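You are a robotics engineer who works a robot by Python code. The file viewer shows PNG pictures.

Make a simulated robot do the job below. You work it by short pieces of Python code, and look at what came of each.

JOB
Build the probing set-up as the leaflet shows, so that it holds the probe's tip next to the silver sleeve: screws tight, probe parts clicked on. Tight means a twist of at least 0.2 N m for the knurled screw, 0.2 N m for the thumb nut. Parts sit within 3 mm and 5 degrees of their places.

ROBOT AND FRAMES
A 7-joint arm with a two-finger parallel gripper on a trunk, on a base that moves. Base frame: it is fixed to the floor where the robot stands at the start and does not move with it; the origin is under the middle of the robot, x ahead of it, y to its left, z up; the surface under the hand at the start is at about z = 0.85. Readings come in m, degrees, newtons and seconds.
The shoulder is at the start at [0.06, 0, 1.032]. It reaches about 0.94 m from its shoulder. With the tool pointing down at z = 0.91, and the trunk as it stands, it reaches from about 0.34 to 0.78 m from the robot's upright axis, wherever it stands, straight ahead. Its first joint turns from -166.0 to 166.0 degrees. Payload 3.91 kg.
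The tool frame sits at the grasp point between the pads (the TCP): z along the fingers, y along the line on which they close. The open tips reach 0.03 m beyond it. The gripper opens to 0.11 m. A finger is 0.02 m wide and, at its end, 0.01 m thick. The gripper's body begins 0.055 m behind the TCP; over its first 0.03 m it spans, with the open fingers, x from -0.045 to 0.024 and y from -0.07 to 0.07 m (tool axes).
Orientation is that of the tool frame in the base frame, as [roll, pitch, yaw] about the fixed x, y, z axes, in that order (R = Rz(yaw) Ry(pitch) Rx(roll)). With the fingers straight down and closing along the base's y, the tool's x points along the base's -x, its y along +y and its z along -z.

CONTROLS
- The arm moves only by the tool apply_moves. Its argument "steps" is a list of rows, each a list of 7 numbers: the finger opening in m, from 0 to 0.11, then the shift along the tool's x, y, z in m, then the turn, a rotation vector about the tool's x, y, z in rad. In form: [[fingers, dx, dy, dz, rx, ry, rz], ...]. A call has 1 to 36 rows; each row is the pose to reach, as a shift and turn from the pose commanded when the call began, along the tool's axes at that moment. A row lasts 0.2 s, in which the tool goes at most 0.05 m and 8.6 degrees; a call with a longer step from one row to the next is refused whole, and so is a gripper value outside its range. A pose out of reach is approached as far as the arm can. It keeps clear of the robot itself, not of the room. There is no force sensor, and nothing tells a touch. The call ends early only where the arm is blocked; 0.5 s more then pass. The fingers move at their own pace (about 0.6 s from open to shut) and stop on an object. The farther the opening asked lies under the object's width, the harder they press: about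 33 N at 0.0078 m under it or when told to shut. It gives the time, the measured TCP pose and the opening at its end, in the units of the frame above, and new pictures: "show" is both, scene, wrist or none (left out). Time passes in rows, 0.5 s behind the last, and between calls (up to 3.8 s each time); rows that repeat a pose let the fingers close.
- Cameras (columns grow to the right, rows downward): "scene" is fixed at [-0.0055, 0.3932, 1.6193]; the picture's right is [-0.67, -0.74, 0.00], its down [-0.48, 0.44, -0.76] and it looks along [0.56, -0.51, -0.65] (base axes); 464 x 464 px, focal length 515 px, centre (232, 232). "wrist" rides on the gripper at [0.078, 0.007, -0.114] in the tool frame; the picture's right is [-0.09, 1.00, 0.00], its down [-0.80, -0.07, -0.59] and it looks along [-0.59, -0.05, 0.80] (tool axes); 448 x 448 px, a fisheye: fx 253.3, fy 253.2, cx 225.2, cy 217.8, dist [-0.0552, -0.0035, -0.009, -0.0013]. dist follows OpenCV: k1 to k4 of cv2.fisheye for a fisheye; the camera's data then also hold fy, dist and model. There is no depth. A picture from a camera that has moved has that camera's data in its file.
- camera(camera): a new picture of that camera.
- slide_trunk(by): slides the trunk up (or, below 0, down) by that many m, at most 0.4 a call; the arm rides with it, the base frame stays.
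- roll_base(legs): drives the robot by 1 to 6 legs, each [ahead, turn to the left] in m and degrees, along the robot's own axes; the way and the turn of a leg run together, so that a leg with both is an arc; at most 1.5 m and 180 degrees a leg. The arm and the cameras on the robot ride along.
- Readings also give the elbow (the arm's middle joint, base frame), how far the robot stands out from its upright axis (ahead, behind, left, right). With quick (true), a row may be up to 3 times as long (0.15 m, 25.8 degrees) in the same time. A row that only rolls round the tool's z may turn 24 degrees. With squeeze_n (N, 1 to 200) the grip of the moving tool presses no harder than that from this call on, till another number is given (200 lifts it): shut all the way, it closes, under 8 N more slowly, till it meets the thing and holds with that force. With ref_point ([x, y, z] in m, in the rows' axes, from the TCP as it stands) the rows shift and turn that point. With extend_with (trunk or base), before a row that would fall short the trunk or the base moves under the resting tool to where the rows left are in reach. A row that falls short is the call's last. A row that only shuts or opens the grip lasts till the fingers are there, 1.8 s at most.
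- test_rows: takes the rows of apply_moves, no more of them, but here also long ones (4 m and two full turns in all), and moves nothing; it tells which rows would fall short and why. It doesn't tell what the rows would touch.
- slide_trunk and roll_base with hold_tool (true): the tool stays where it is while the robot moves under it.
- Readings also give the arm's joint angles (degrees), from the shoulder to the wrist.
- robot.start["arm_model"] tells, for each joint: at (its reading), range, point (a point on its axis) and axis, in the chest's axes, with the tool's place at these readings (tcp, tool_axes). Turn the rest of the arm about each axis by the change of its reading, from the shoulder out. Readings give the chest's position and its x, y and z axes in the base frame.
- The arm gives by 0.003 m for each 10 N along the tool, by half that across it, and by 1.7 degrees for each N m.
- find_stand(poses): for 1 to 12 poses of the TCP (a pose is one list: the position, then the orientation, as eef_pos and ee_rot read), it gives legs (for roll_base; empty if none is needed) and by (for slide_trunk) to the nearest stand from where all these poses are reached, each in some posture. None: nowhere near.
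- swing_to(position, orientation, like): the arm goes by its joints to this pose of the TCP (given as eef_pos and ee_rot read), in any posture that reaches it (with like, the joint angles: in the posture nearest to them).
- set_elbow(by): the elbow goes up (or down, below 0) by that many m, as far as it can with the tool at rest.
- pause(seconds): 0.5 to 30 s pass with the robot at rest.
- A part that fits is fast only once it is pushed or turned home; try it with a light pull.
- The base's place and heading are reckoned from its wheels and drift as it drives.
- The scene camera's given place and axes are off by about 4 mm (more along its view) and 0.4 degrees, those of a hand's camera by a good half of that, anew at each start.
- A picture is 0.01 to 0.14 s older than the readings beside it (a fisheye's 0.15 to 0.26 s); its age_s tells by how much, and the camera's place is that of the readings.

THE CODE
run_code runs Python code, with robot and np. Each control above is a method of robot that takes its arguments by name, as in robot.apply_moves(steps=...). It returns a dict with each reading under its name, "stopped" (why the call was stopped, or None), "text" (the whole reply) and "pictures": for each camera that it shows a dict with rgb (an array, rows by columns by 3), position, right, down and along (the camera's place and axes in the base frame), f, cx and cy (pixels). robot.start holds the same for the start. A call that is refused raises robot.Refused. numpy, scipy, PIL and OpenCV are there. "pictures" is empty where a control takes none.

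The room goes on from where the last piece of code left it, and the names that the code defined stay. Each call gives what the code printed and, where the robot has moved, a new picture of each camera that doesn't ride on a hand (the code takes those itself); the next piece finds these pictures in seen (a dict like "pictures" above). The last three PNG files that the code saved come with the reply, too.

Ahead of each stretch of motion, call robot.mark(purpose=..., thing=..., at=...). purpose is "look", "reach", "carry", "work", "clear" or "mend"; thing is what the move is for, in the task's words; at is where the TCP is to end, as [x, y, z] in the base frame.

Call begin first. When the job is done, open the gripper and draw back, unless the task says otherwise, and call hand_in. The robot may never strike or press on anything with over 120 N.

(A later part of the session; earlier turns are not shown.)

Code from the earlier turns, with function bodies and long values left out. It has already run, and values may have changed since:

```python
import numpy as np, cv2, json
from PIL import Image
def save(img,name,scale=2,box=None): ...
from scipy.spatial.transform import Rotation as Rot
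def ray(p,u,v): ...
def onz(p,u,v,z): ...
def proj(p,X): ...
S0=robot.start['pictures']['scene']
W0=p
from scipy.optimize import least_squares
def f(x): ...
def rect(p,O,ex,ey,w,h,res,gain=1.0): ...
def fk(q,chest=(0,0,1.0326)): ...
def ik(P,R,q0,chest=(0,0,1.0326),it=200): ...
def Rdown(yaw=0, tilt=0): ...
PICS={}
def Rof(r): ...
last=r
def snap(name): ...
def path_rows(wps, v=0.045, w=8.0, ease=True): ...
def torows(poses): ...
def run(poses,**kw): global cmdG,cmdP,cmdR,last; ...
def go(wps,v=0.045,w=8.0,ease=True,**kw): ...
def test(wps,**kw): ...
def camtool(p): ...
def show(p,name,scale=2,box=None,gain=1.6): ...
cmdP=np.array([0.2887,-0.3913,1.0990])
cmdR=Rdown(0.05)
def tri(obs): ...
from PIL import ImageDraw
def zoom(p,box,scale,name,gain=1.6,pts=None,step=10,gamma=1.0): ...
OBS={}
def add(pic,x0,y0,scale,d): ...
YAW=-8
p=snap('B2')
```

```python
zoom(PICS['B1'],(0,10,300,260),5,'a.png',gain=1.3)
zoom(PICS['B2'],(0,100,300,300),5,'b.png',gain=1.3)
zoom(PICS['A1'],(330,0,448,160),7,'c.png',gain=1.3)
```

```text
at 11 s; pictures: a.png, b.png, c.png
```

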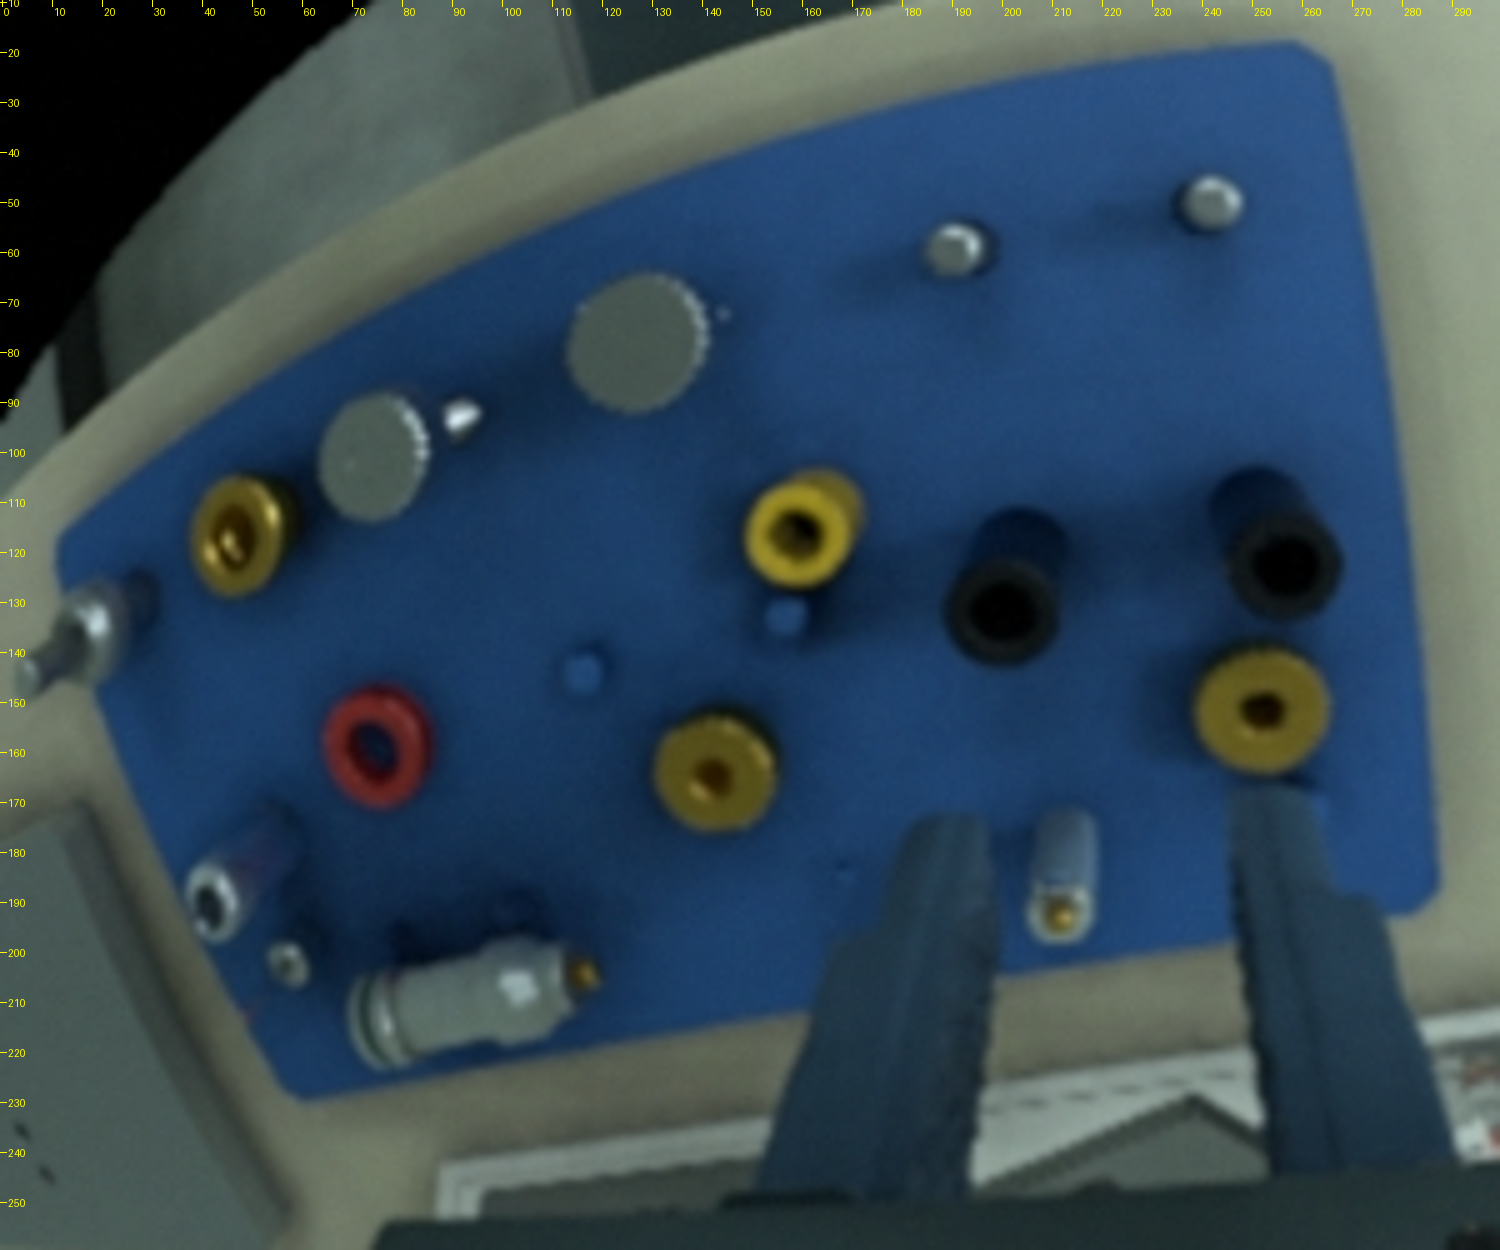

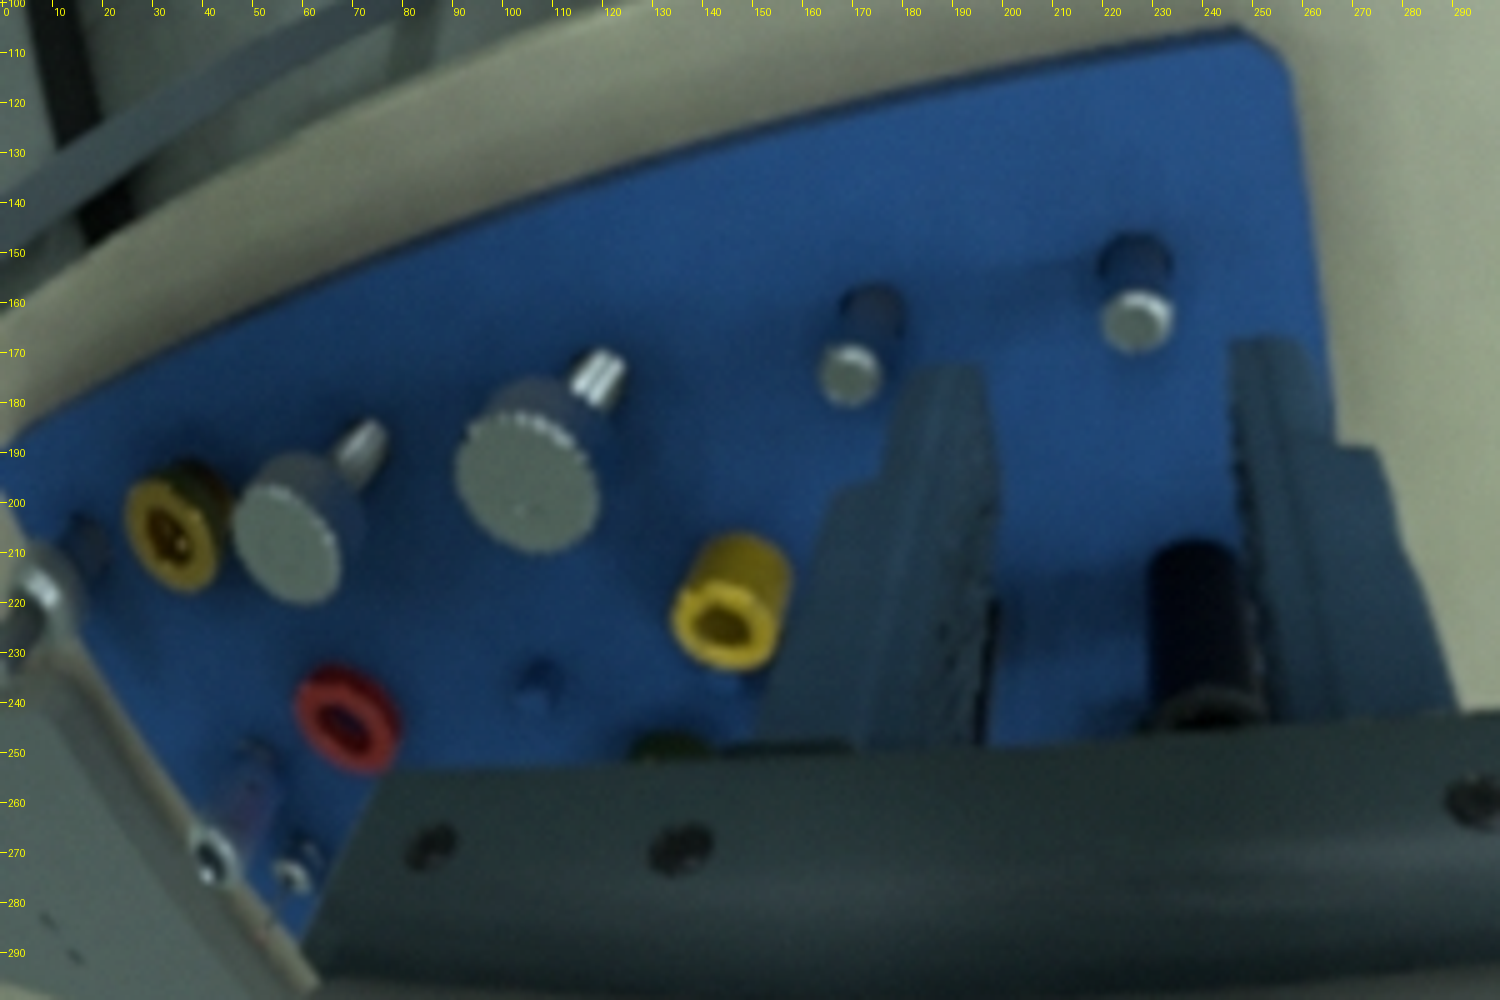

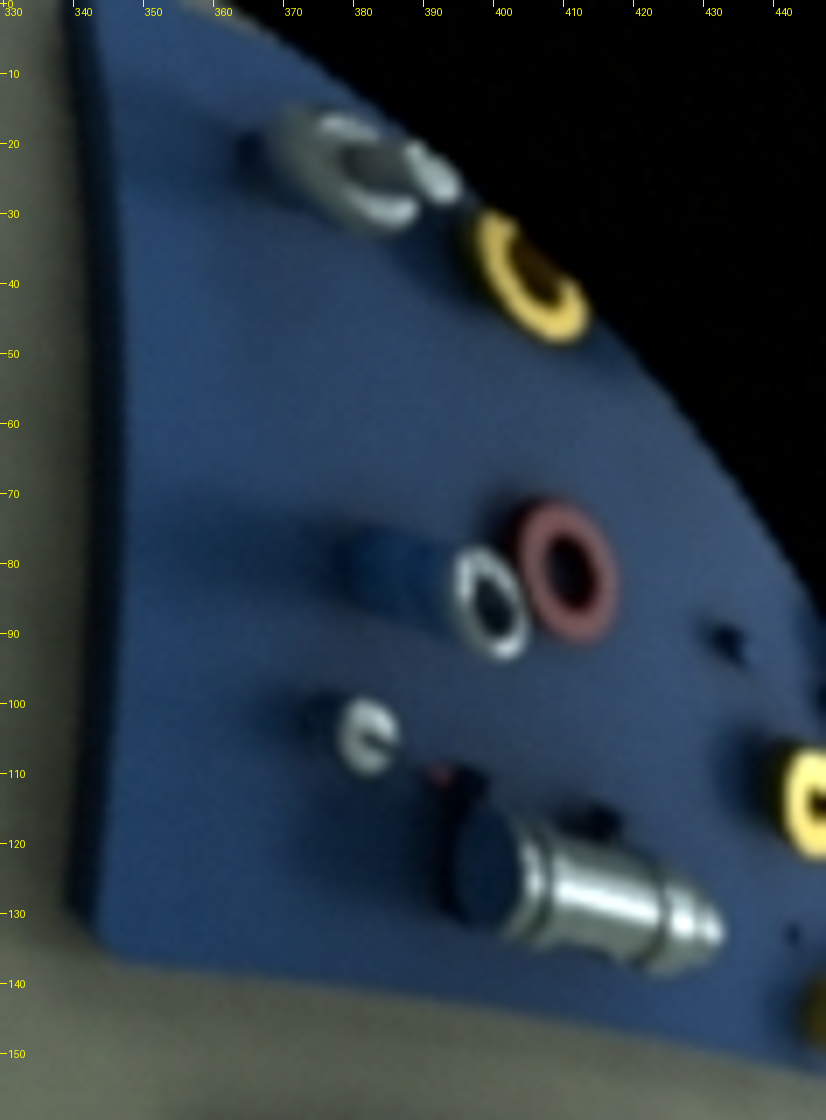

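```python
add('B1',0,10,5,dict(pinA=(1212,203),pinB=(952,252),screwB=(636,343),screwA=(371,458),bush=(235,537),yel1=(797,535),blk1=(1001,613),blk2=(1285,567),nut2=(1262,711),nut1=(714,776),ring=(374,749),sleeve=(210,903),ext=(1059,916),peg1=(583,675),peg2=(785,617),h2=(22,1131),h1=(47,1175),ruby=(247,1018)))
add('B2',0,100,5,dict(pinA=(1136,324),pinB=(848,378),screwB=(525,486),screwA=(286,546),bush=(168,535),yel1=(722,627),ring=(344,724),sleeve=(210,860),h2=(46,921),h1=(76,957)))
add('A1',330,0,7,dict(ring=(570,572),sleeve=(493,603),ruby=(440,775),stud=(436,174)))
add('A2',0,0,2,dict(h4=(32,250),h3=(37,277),h2=(48,333),h1=(56,359),or1=(77,494),or2=(122,503)))
add('W0',0,0,2,dict(gr1=(320,415),gr2=(401,414),bush=(776,430)))
# nominal hand-eye
wr=[p for k,p in PICS.items() if 'P' in p]
TC0=np.array([0.0777,0.0067,-0.1143])
RC0=Rot.from_matrix([p['R'].T@np.array([p['right'],p['down'],p['along']]).T for p in wr]).mean().as_matrix()
print(RC0)
def camR(p): return Rot.from_matrix(np.array([p['right'],p['down'],p['along']]).T).as_matrix()
def prior_pose(p):
    # fuse the TCP reading and the camera reading
    Ra=Rot.from_matrix([p['R'],camR(p)@RC0.T]).mean().as_matrix()
    Pa=(p['P']+(np.array(p['position'])-Ra@TC0))/2
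    return Pa,Ra
for k,p in PICS.items():
    if 'cP' in p and k!='W1':
        Pa,Ra=prior_pose(p);print(k,((Pa-p['cP'])*1e3).round(1),np.degrees(Rot.from_matrix(Ra@p['cR'].T).as_rotvec()).round(2),np.degrees(Rot.from_matrix(camR(p)@RC0.T@p['R'].T).as_rotvec()).round(2))
def mkcam(p,P,R,TC,RC):
    q=dict(p);M=R@RC;q['position']=P+R@TC;q['right'],q['down'],q['along']=M.T;q['Pe']=P;q['Re']=R;return q
FING=[((1,-1,.11),(138.2,179.6)),((1,1,.11),(306.0,164.6)),((-1,-1,.11),(145.0,202.2)),((-1,1,.11),(304.4,189.0)),((1,-1,.0298),(196.2,173.2)),((1,1,.0298),(245.4,168.0))]
CAM={};PT={}
def BA(verbose=True,extra=None):
    global TC,RC
    pics=sorted({n for o in OBS.values() for n in o});pts=[k for k,o in OBS.items() if len(o)>1]
    X0=np.array([PT[k] if k in PT else tri([(PICS[n],*uv) for n,uv in OBS[k].items()])[0] for k in pts])
    pri={n:(prior_pose(PICS[n]) if 'P' in PICS[n] else (np.array(PICS[n]['position']),camR(PICS[n]))) for n in pics}
    idx={n:[i for i,k in enumerate(pts) if n in OBS[k]] for n in pics};uv={n:np.array([OBS[pts[i]][n] for i in idx[n]]) for n in pics}
    def unpack(x):
        tc=TC0+x[:3]*1e-3;rc=RC0@Rot.from_rotvec(np.radians(x[3:6])).as_matrix();cams={}
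        for j,n in enumerate(pics):
            d=x[9+6*j:15+6*j];P=pri[n][0]+d[:3]*1e-3;R=Rot.from_rotvec(np.radians(d[3:])).as_matrix()@pri[n][1]
            cams[n]=mkcam(PICS[n],P,R,tc,rc) if 'P' in PICS[n] else mkcam(PICS[n],P,R,np.zeros(3),np.eye(3))
        return tc,rc,cams,X0+x[9+6*len(pics):].reshape(-1,3)*1e-3
    def res(x):
        tc,rc,cams,X=unpack(x);r=[x[:3]/2.3,x[3:6]/.25,x[6:9]/[1,1,.5]]
        for j,n in enumerate(pics):
            d=x[9+6*j:15+6*j]
            s=(.45,.06) if 'P' in PICS[n] else (5,.4)
            if n=='W0': s=(2,.15)
            r+=[d[:3]/s[0],d[3:]/s[1]]
            if idx[n]: r.append(((proj(cams[n],X[idx[n]])-uv[n])/(.4 if 'P' in PICS[n] else .3)).ravel())
        c=mkcam(W0,np.zeros(3),np.eye(3),tc,rc)
        for (sx,sy,g),u in FING: r.append((proj(c,[sx*(.01+x[6]*1e-3),sy*(g/2+x[8]*1e-3),.03+x[7]*1e-3])[0]-u)/.6)
        if extra: r.append(np.array(extra(dict(zip(pts,X)))))
        return np.concatenate(r)
    o=least_squares(res,np.zeros(9+6*len(pics)+3*len(pts)),loss='soft_l1',f_scale=1.5)
    TC,RC,cams,X=unpack(o.x);CAM.update(cams);PT.update(zip(pts,X))
    sd=np.sqrt(np.diag(np.linalg.inv(o.jac.T@o.jac)))
    print('handeye',o.x[:9].round(2),'sd',sd[:9].round(2),'cost',o.cost,len(o.fun)-len(o.x))
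    if verbose:
        for j,n in enumerate(pics): print(n,o.x[9+6*j:15+6*j].round(2))
        for i,k in enumerate(pts): print(k,X[i].round(4),sd[9+6*len(pics)+3*i:][:3].round(1),{n:round(float(np.linalg.norm(proj(cams[n],X[i])[0]-u)),1) for n,u in OBS[k].items()})
        c=mkcam(W0,np.zeros(3),np.eye(3),TC,RC)
        print([(proj(c,[sx*(.01+o.x[6]*1e-3),sy*(g/2+o.x[8]*1e-3),.03+o.x[7]*1e-3])[0]-u).round(1) for (sx,sy,g),u in FING])
BA()
```

```text
[[-8.85998609e-02 -8.01350059e-01 -5.91597962e-01]
 [ 9.96067298e-01 -7.12485938e-02 -5.26647508e-02]
 [ 5.23783108e-05 -5.93937473e-01  8.04511203e-01]]
A1 [ 1.2  0.9 -1.5] [ 0.05 -0.02  0.1 ] [ 0.1  -0.04  0.01]
A2 [ 1.7 -0.7 -1.7] [-0.11 -0.    0.09] [-0.03 -0.   -0.02]
A3 [0.4 1.2 1.1] [ 0.06  0.05 -0.1 ] [-0.02 -0.09  0.05]
B1 [ 0.2  0.3 -1.5] [-0.02 -0.25  0.24] [0.03 0.09 0.09]
B2 [-1.1  0.   0.7] [-0.04 -0.36  0.18] [ 0.02  0.08 -0.04]
handeye [ 0.81  1.71 -0.11 -0.15  0.19  0.29 -0.8  -0.01  0.61] sd [0.67 0.34 1.24 0.14 0.1  0.07 0.22 0.93 0.32] cost 49.57846278515413 149
A1 [ 0.86  0.1  -0.52 -0.02 -0.01 -0.  ]
A2 [-0.35 -1.51  0.34 -0.14 -0.02 -0.01]
B1 [-0.37  0.08  0.07  0.    0.02 -0.02]
B2 [ 0.36  0.2  -0.23  0.02  0.    0.06]
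S0 [ 2.46  1.19 -1.33 -0.02  0.35  0.29]
W0 [ 0.8   0.33  0.18  0.02 -0.02 -0.04]
W1 [-0.3   0.23  0.28  0.11  0.   -0.01]
stud [ 0.4061 -0.1387  0.9161] [0.8 0.6 1.4] {'A2': 0.5, 'S0': 0.6, 'W1': 0.1, 'A1': 0.6}
bush [ 0.4078 -0.0834  0.8792] [0.7 0.6 1.4] {'A2': 0.3, 'S0': 0.4, 'W1': 0.2, 'B1': 0.3, 'B2': 0.2, 'W0': 0.1}
screwB [0.4137 0.0365 0.9005] [0.7 0.5 1.4] {'A2': 0.9, 'S0': 0.4, 'W1': 0.1, 'B1': 0.3, 'B2': 0.1}
pinB [0.4159 0.0915 0.8878] [0.7 0.5 1.5] {'A2': 0.2, 'S0': 0.2, 'B1': 0.2, 'B2': 0.0}
pinA [0.4177 0.1366 0.8879] [0.7 0.4 1.5] {'A2': 0.0, 'S0': 0.1, 'B1': 0.1, 'B2': 0.2}
yel1 [0.4612 0.0478 0.8817] [0.7 0.5 1.4] {'A2': 0.1, 'S0': 0.1, 'W1': 0.3, 'B1': 0.1, 'B2': 0.2}
blk1 [0.4802 0.0857 0.9082] [0.8 0.5 1.5] {'A2': 0.1, 'S0': 0.1, 'B1': 0.2}
blk2 [0.4826 0.1335 0.9072] [0.8 0.5 1.5] {'A2': 0.0, 'S0': 0.3, 'B1': 0.2}
nut1 [0.5057 0.0126 0.8792] [0.8 0.5 1.5] {'A2': 0.2, 'S0': 0.2, 'W1': 0.3, 'B1': 0.2}
nut2 [0.5198 0.1257 0.8794] [0.8 0.5 1.6] {'A2': 0.0, 'S0': 0.1, 'B1': 0.1}
yel2 [0.5606 0.0441 0.8804] [0.9 0.6 1.6] {'A2': 0.1, 'S0': 0.1, 'W1': 0.1}
ext [0.5449 0.0787 0.9011] [0.9 0.5 1.6] {'A2': 0.1, 'S0': 0.5, 'B1': 0.3}
ring [ 0.4745 -0.0738  0.8708] [0.7 0.6 1.4] {'A2': 0.3, 'S0': 0.2, 'W1': 0.4, 'B1': 0.2, 'B2': 0.2, 'A1': 0.0}
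sleeve [ 0.4855 -0.1227  0.9019] [0.8 0.6 1.3] {'A2': 0.6, 'S0': 0.3, 'W1': 0.2, 'B1': 0.6, 'B2': 0.4, 'A1': 0.5}
ruby [ 0.518  -0.1321  0.9007] [0.8 0.6 1.4] {'A2': 0.2, 'S0': 0.4, 'B1': 0.6, 'A1': 0.2}
peg1 [ 0.476  -0.0102  0.873 ] [0.8 0.6 1.5] {'A2': 0.2, 'S0': 0.3, 'B1': 0.5}
peg2 [0.4784 0.0377 0.8738] [0.8 0.5 1.5] {'A2': 0.1, 'S0': 0.2, 'B1': 0.0}
peg3 [0.5481 0.1312 0.8711] [1.  0.7 1.6] {'A2': 0.2, 'S0': 0.2}
peg4 [0.5433 0.0269 0.8628] [0.9 0.6 1.7] {'A2': 0.0, 'S0': 0.0}
ptip [ 0.5409 -0.0323  0.8861] [0.9 0.6 1.8] {'A2': 0.2, 'S0': 0.3}
screwA [ 0.4108 -0.0234  0.9006] [0.7 0.7 1.4] {'S0': 0.4, 'W1': 0.1, 'B1': 0.1, 'B2': 0.3}
h4 [ 0.4747 -0.3455  0.8699] [0.9 0.6 1.5] {'A1': 0.1, 'S0': 0.1, 'W1': 0.1, 'A2': 0.2}
h3 [ 0.4967 -0.3484  0.8691] [0.9 0.6 1.5] {'A1': 0.2, 'S0': 0.1, 'W1': 0.3, 'A2': 0.2}
h2 [ 0.5438 -0.3543  0.8699] [0.9 0.7 1.6] {'A1': 0.1, 'S0': 0.3, 'B1': 0.2, 'B2': 0.4, 'A2': 0.2}
h1 [ 0.5664 -0.3574  0.8695] [1.  0.7 1.6] {'A1': 0.3, 'S0': 0.1, 'B1': 0.0, 'B2': 0.1, 'A2': 0.2}
postN [ 0.4706 -0.4681  0.979 ] [0.9 1.5 2. ] {'A1': 0.1, 'S0': 0.1}
postF [ 0.5395 -0.4768  0.9789] [1.6 2.9 3. ] {'A1': 0.4, 'S0': 0.8}
or1 [ 0.7169 -0.4444  0.857 ] [2.2 1.6 2.7] {'A1': 0.3, 'S0': 0.5, 'A2': 0.9}
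or2 [ 0.7231 -0.3717  0.8619] [1.5 1.  1.9] {'A1': 0.0, 'S0': 0.1, 'A2': 0.1}
gr1 [ 0.3603 -0.5121  0.8678] [1.1 0.9 1.8] {'A1': 0.3, 'S0': 0.4, 'W1': 0.2, 'W0': 0.1}
gr2 [ 0.3665 -0.4427  0.8677] [1.  0.7 1.6] {'A1': 0.1, 'S0': 0.2, 'W1': 0.3, 'W0': 0.1}
[array([ 0.1, -0.2]), array([0.1, 0.4]), array([-0.1, -0.1]), array([-0. ,  0.2]), array([ 0.2, -0.7]), array([-0.3,  0.3])]
at 11 s; pictures: none, as the robot has not moved
```

```python
p=snap('B2b');q=PICS['B2']
print(p['position'],q['position'],p['along'],q['along'],p['age_s'],q['age_s'])
def shift(a,b,box):
    x0,y0,x1,y1=box
    A=cv2.cvtColor(a,cv2.COLOR_RGB2GRAY).astype(np.float32)[y0:y1,x0:x1];B=cv2.cvtColor(b,cv2.COLOR_RGB2GRAY).astype(np.float32)[y0:y1,x0:x1]
    M=np.eye(2,3,dtype=np.float32)
    cc,M=cv2.findTransformECC(A,B,M,cv2.MOTION_TRANSLATION,(3,100,1e-6),None,3);return M[:,2],cc
print(shift(q['rgb'],p['rgb'],(205,135,243,180)),shift(q['rgb'],p['rgb'],(80,160,135,220)))
ims=[robot.camera(camera='wrist')['pictures']['wrist'] for i in range(3)]
print([np.abs(i['rgb'].astype(int)-p['rgb']).mean() for i in ims],[i['position'] for i in ims])
print(robot.camera(camera='wrist').keys())
```

```text
[0.34   0.1501 1.0598] [0.34   0.1501 1.0598] [ 0.5834 -0.1333 -0.8013] [ 0.5834 -0.1333 -0.8013] 0.155 0.155
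(array([ 0.03104544, -0.02253919], dtype=float32), 0.9991937147815088) (array([-0.00329694,  0.00513856], dtype=float32), 0.9996676046080112)
[np.float64(1.9695870535714286), np.float64(4.623370735012755), np.float64(1.5817356239370748)] [array([0.34  , 0.1501, 1.0598]), array([0.34  , 0.1501, 1.0598]), array([0.34  , 0.1501, 1.0598])]
dict_keys(['stopped', 'text', 'taken', 'pictures'])
at 11 s; pictures: none, as the robot has not moved
```

```python
from scipy.ndimage import map_coordinates,gaussian_filter,gaussian_filter1d
def snap(name,n=5):
    ps=[robot.camera(camera='wrist')['pictures']['wrist'] for i in range(n)]
    p=ps[-1];p['fl']=np.mean([a['rgb'].astype(np.float32) for a in ps],0).astype(np.float32);p['rgb']=np.round(p['fl']).astype(np.uint8)
    p['P']=np.array(last['eef_pos']);p['R']=Rof(last);p['g']=last['grip_width'];p['cP']=cmdP.copy();p['cR']=cmdR.copy();p['q']=last['joint angles']
    PICS[name]=p;P,R=prior_pose(p);CAM[name]=mkcam(p,P,R,TC,RC);return CAM[name]
def samp(c,uv):
    im=c.get('fl',c['rgb'].astype(np.float32))
    sh=uv.shape[:-1];uv=uv.reshape(-1,2)
    return np.stack([map_coordinates(im[...,k],[uv[:,1],uv[:,0]],order=3,mode='nearest') for k in range(3)],-1).reshape(*sh,3)
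def basis(n):
    n=np.array(n,float);n/=np.linalg.norm(n);a=np.array([1.,0,0]) if abs(n[0])<.9 else np.array([0,1.,0])
    a=a-n*(a@n);a/=np.linalg.norm(a);return a,np.cross(n,a)
def circ(X,r,n=(0,0,1),N=40,arc=(0,360)):
    a,b=basis(n);t=np.radians(np.linspace(arc[0],arc[1],N,endpoint=False));return np.array(X)+r*(np.cos(t)[:,None]*a+np.sin(t)[:,None]*b)
def fitcircle(c,X,r,col=(1,1,1),win=.002,arc=(0,360),fixr=False,n=(0,0,1),N=48,it=3):
    # col: weights; the edge is where col.rgb rises going outward (None: any colour change)
    X=np.array(X,float);a,b=basis(n);t=np.radians(np.linspace(arc[0],arc[1],N,endpoint=False));D=np.cos(t)[:,None]*a+np.sin(t)[:,None]*b
    for k in range(it):
        w=win if k==0 else min(win,.0013)
        s=np.linspace(-w,w,41);pts=X+(r+s)[None,:,None]*D[:,None,:]
        v=samp(c,proj(c,pts.reshape(-1,3)).reshape(N,41,2))
        g=np.gradient(gaussian_filter1d(v,2,axis=1,mode='nearest'),axis=1)
        g=np.linalg.norm(g,axis=2) if col is None else g@np.array(col,float)
        j=np.clip(g.argmax(1),1,39);I=np.arange(N);g0,g1,g2=g[I,j-1],g[I,j],g[I,j+1]
        off=np.clip(.5*(g0-g2)/np.minimum(g0-2*g1+g2,-1e-9),-1,1);d=s[j]+off*(s[1]-s[0])
        wt=np.clip(g1/np.percentile(g1,70),0,1)*((j>1)&(j<39))
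        A=np.c_[np.cos(t),np.sin(t),np.ones(N)*(0 if fixr else 1)];ww=wt.copy()
        for m in range(6):
            x=np.linalg.lstsq(A*ww[:,None],d*ww,rcond=None)[0];e=d-A@x;ww=wt/np.sqrt(1+(e/.00025)**2)
        X=X+x[0]*a+x[1]*b;r=r+x[2]
    return X,r,float(np.sqrt((ww**2*e**2).sum()/(ww**2).sum()))
for nme in ('A1',):
    for k in ('h1','h2','h3','h4'):
        X,r_,e=fitcircle(CAM[nme],PT[k],.005);print(k,X.round(4),round(r_*2e3,2),round(e*1e3,2));OBS[k][nme]=tuple(proj(CAM[nme],X)[0])
for nme in ('B1','B2'):
    for k in ('pinA','pinB'):
        X,r_,e=fitcircle(CAM[nme],PT[k]-[0,0,.0007],.0047,col=(-1,0,0));print(nme,k,X.round(4),round(r_*2e3,2),round(e*1e3,2))
robot.mark(purpose='reach',thing='first dowel pin',at=[.418,.1365,.906])
go([([.418,.1365,.925],None,.026,.012),([.418,.1365,.906],None,.026,.008)],ease=False)
c=snap('B3')
T=PT['pinA']
print(c['Re'].T@(T-c['Pe']))
zoom(c,(170,130,280,230),9,'a.png',gain=1.4,pts=np.r_[proj(c,circ(T,.005)),proj(c,circ([T[0],T[1],.862],.006))])
```

```text
h1 [ 0.5661 -0.3575  0.8695] 9.63 0.22
h2 [ 0.5443 -0.3545  0.8699] 9.58 0.16
h3 [ 0.4965 -0.3486  0.8691] 9.01 0.17
h4 [ 0.475  -0.3456  0.8699] 9.27 0.14
B1 pinA [0.4176 0.1366 0.8872] 9.48 0.09
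B1 pinB [0.4156 0.0917 0.8871] 9.11 0.14
B2 pinA [0.4179 0.1366 0.8872] 10.24 0.09
B2 pinB [0.4159 0.0915 0.8871] 10.15 0.17
t 12.6 pos [0.4175, 0.1373, 0.9055] err mm [-0.5  0.8 -0.5] deg [-0.04 -0.3   0.2 ] grip 0.0259 q [-49.1, 12.2, -25.1, 139.7, 10.3, 29.4, 23.3] chest z 1.0321
[-9.28682952e-05 -2.72262508e-04  1.77768900e-02]
at 13 s; pictures: scene, a.png
```

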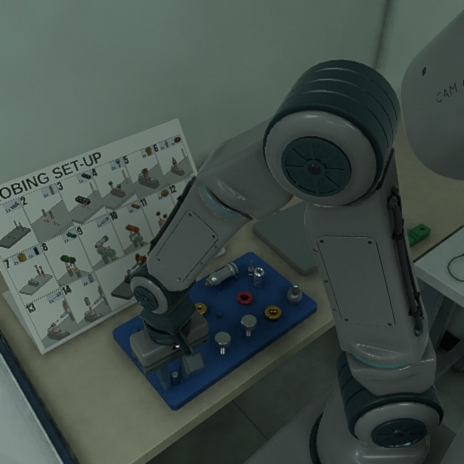

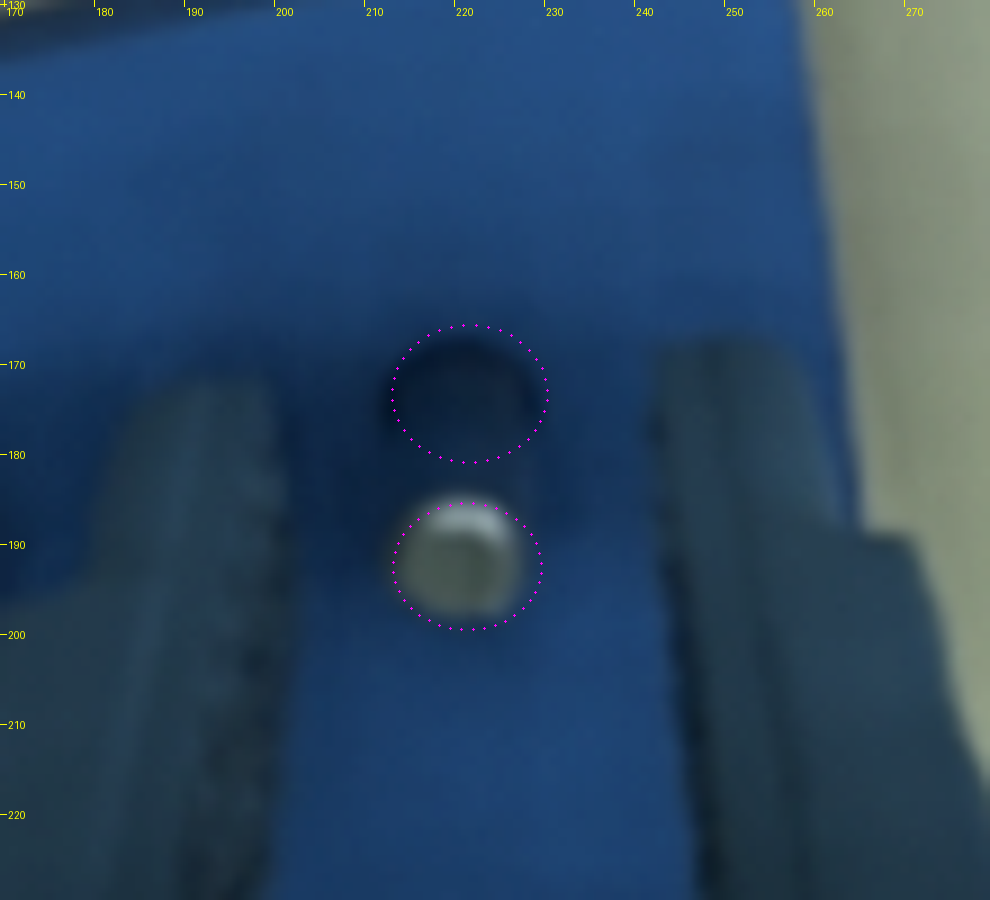

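```python
go([(cmdP+[0,-.0006,0],None,0.0)]);
c=snap('B4');zoom(c,(170,130,280,230),9,'a.png',gain=1.6)
```

```text
t 13.1 pos [0.4183, 0.137, 0.9055] err mm [ 0.3  1.1 -0.5] deg [-0.04 -0.3   0.2 ] grip 0.0084 q [-48.9, 12.3, -25.1, 139.6, 10.4, 29.4, 23.2] chest z 1.0321
at 13 s; pictures: scene, a.png
```

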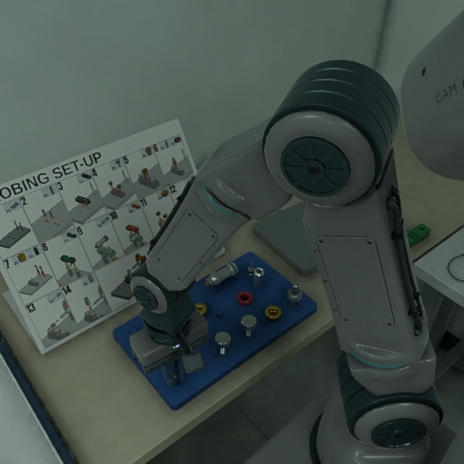

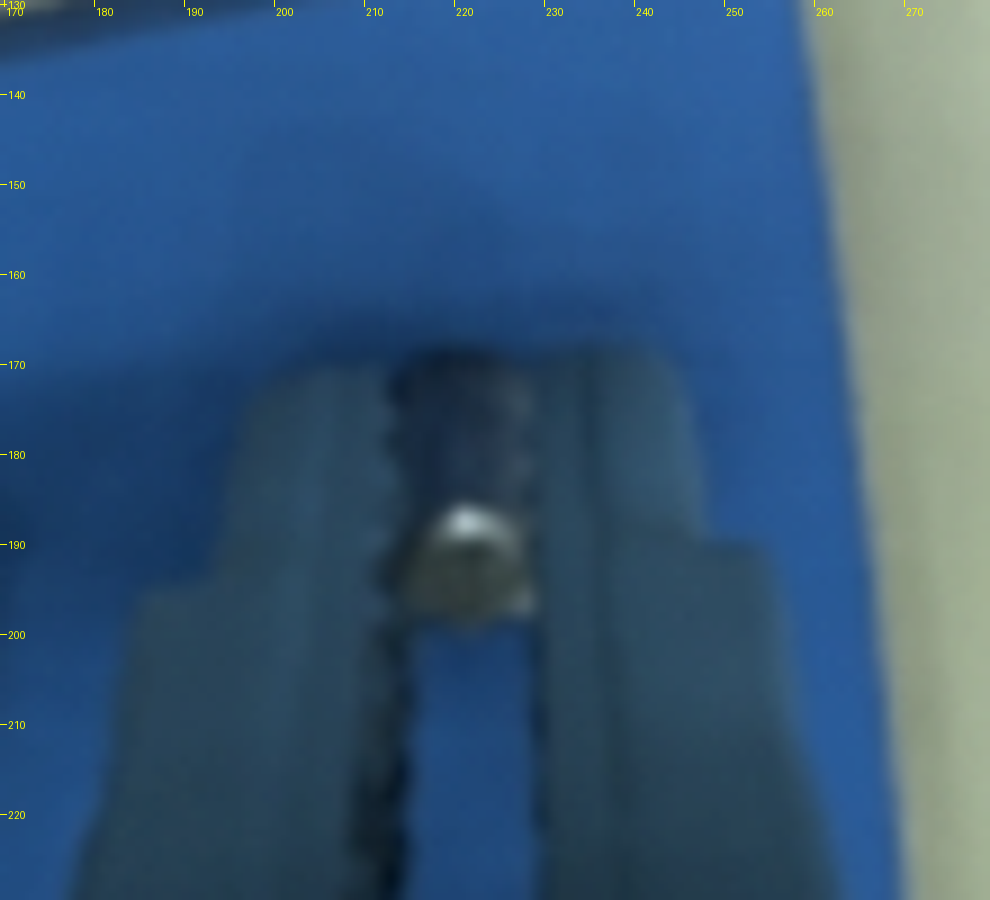

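```python
robot.mark(purpose='carry',thing='first dowel pin',at=[.544,-.3543,.91])
go([(cmdP+[0,0,.02],None,None,.01),([.425,.11,.985],None,None,.03),([.53,-.30,.985],None,None)])
c=snap('C1');show(c,'a.png')
go([([.5435,-.3543,.945],None,None,.02)])
c=snap('C2');show(c,'b.png')
zoom(c,(170,90,280,220),8,'c.png',gain=1.4,pts=np.concatenate([proj(c,circ(PT[k],.005)) for k in ('h1','h2','h3','h4')]))
```

```text
t 16.9 pos [0.53, -0.2999, 0.9852] err mm [0.  0.1 0.2] deg [-0.04 -0.3   0.2 ] grip 0.0084 q [6.0, 29.7, -41.8, 101.5, 23.2, 57.5, -48.8] chest z 1.032
t 18.4 pos [0.5438, -0.3551, 0.9458] err mm [ 0.3 -0.8  0.8] deg [-0.04 -0.3   0.2 ] grip 0.0084 q [13.9, 38.9, -39.3, 93.7, 28.3, 57.5, -54.6] chest z 1.0316
at 18 s; pictures: scene, a.png, b.png, c.png
```

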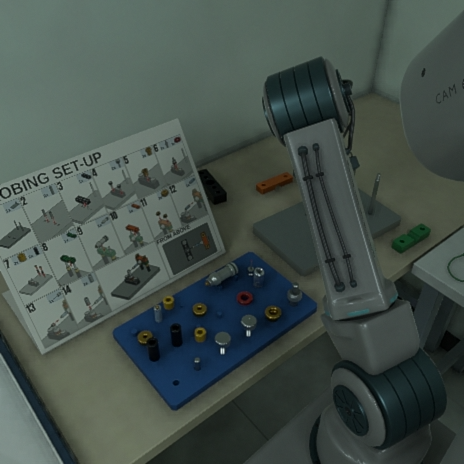

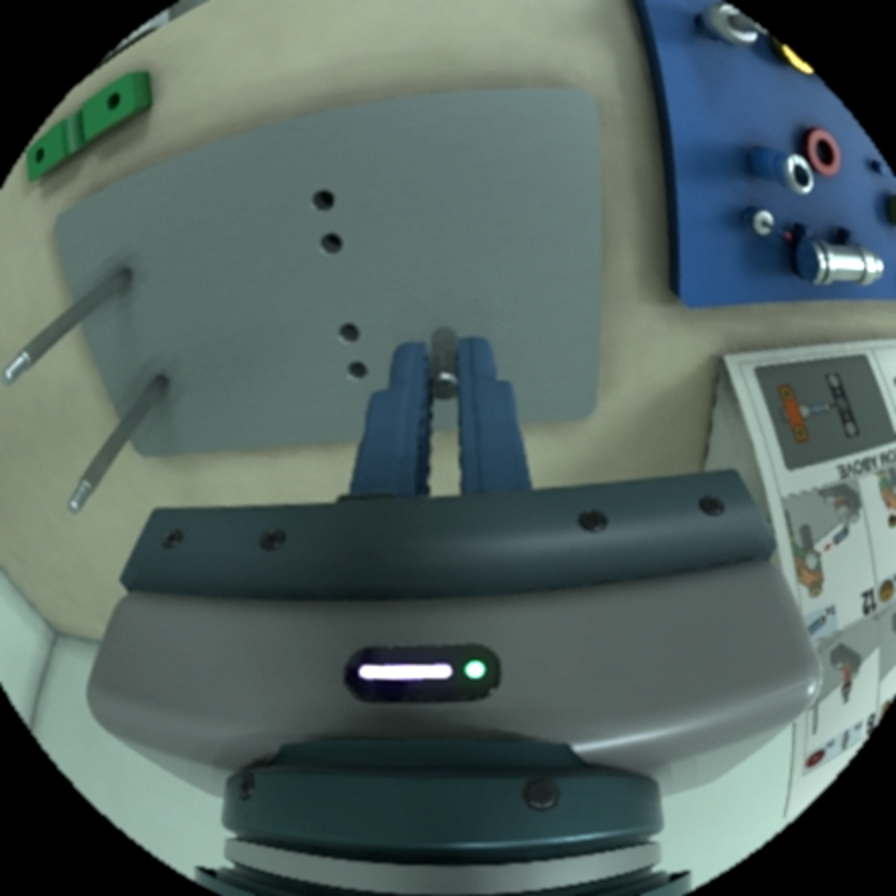

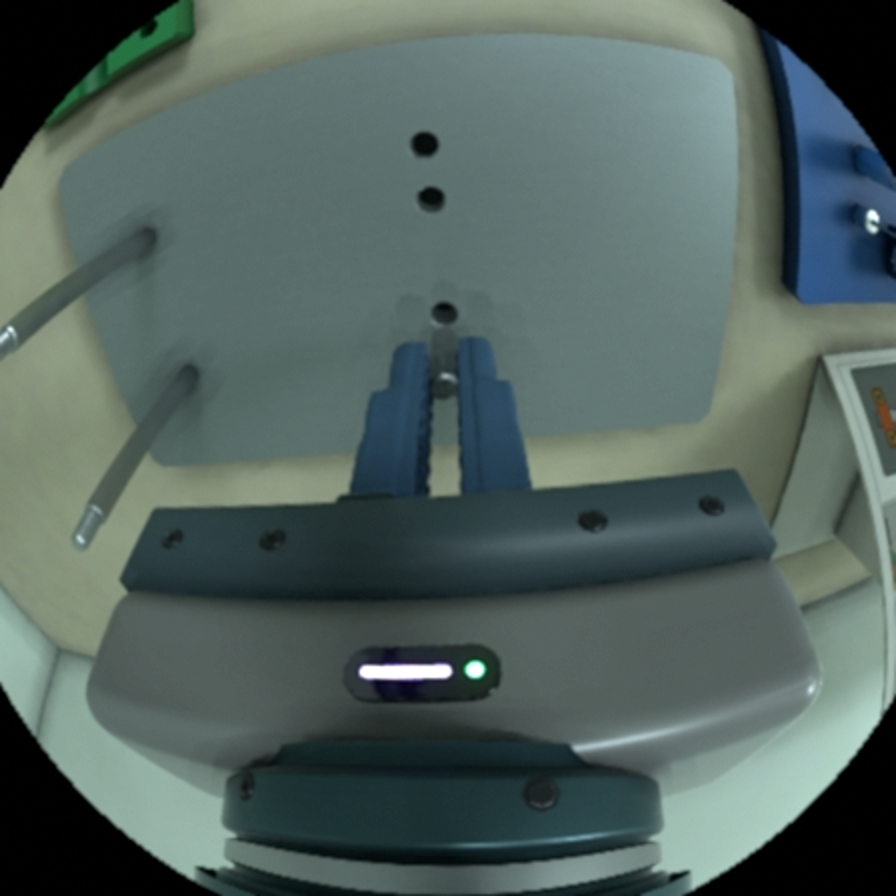

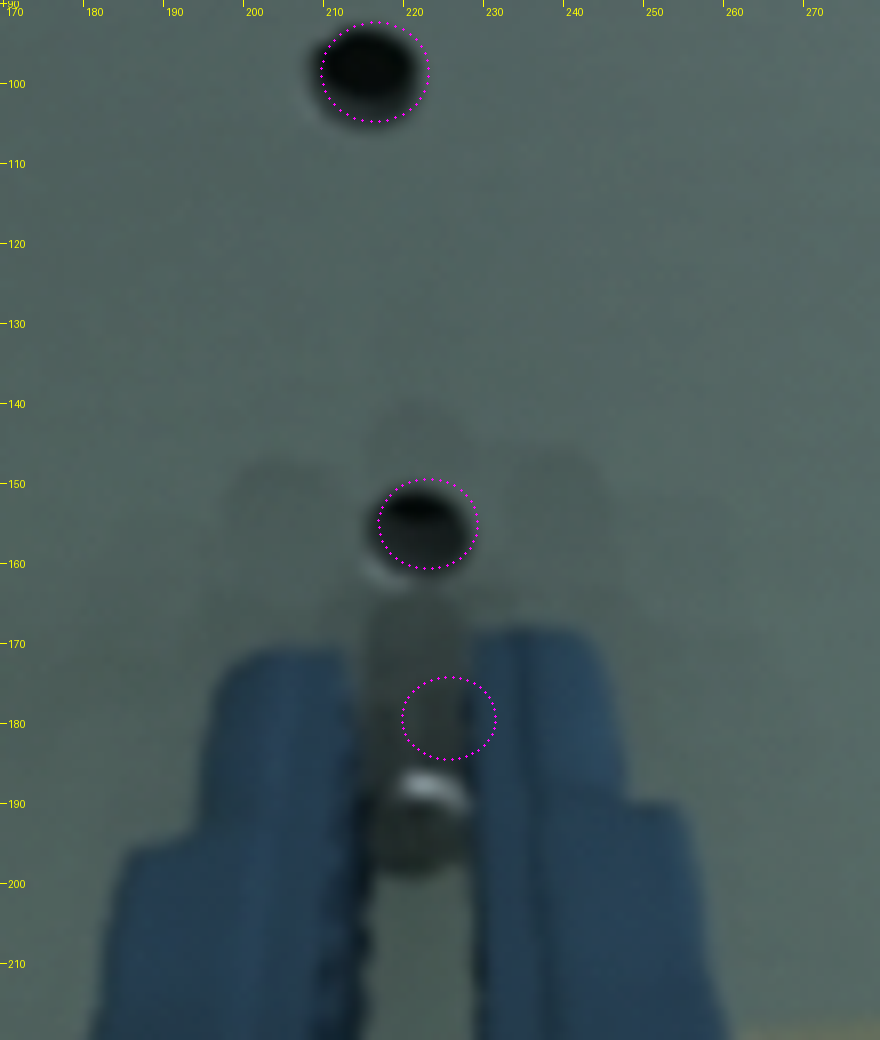

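```python
def auto(nme,k,r,col=(1,1,1),dz=0,**kw):
    X,r_,e=fitcircle(CAM[nme],PT[k]+[0,0,dz],r,col,**kw);print(nme,k,((X-PT[k])*1e3).round(1),'d',round(r_*2e3,2),'e',round(e*1e3,2));OBS.setdefault(k,{})[nme]=tuple(proj(CAM[nme],X)[0]);return X
for nme,ks in (('C1','h1 h2 h3 h4'),('C2','h2 h3 h4')):
    for k in ks.split(): auto(nme,k,.005)
for k in('gr1','gr2'): auto('C1',k,.005,(0,1,0));auto('A1',k,.005,(0,1,0));auto('W1',k,.005,(0,1,0))
for nme in ('C1','A1','A2','B1','B2'): auto(nme,'ring',.0145,(-1,0,.5))
zoom(CAM['C1'],(0,100,200,270),6,'a.png',gain=1.6,pts=np.concatenate([proj(CAM['C1'],circ(PT[k],.004)) for k in ('h1','h2','h3','h4','postN','postF')]))
zoom(CAM['C1'],(195,150,250,210),16,'b.png',gain=2,step=5)
zoom(CAM['C2'],(0,90,120,290),5,'c.png',gain=1.6,pts=np.concatenate([proj(CAM['C2'],circ(PT[k],.004)) for k in ('postN','postF')]))
```

```text
C1 h1 [0.2 0.6 0. ] d 9.37 e 0.12
C1 h2 [0.7 0.2 0. ] d 9.42 e 0.15
C1 h3 [0.6 0.1 0. ] d 9.76 e 0.16
C1 h4 [0.7 0.2 0. ] d 9.53 e 0.14
C2 h2 [ 0.9 -1.2  0. ] d 9.84 e 0.18
C2 h3 [ 0.4 -1.2  0. ] d 10.03 e 0.1
C2 h4 [ 0.3 -1.2  0. ] d 9.88 e 0.09
C1 gr1 [0.4 0.3 0. ] d 9.67 e 0.13
A1 gr1 [0.6 0.3 0. ] d 9.58 e 0.21
W1 gr1 [ 0.4 -0.1  0. ] d 9.63 e 0.24
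C1 gr2 [0.7 0.5 0. ] d 9.57 e 0.13
A1 gr2 [0.7 0.1 0. ] d 9.68 e 0.15
W1 gr2 [ 0.6 -0.2  0. ] d 9.5 e 0.21
C1 ring [1.  0.3 0. ] d 29.58 e 0.19
A1 ring [-0.   0.3  0. ] d 29.43 e 0.23
A2 ring [-0.1  0.1  0. ] d 30.21 e 0.15
B1 ring [ 0.2 -1.1  0. ] d 30.41 e 0.22
B2 ring [ 0.7 -1.2  0. ] d 30.89 e 0.28
at 18 s; pictures: a.png, b.png, c.png
```

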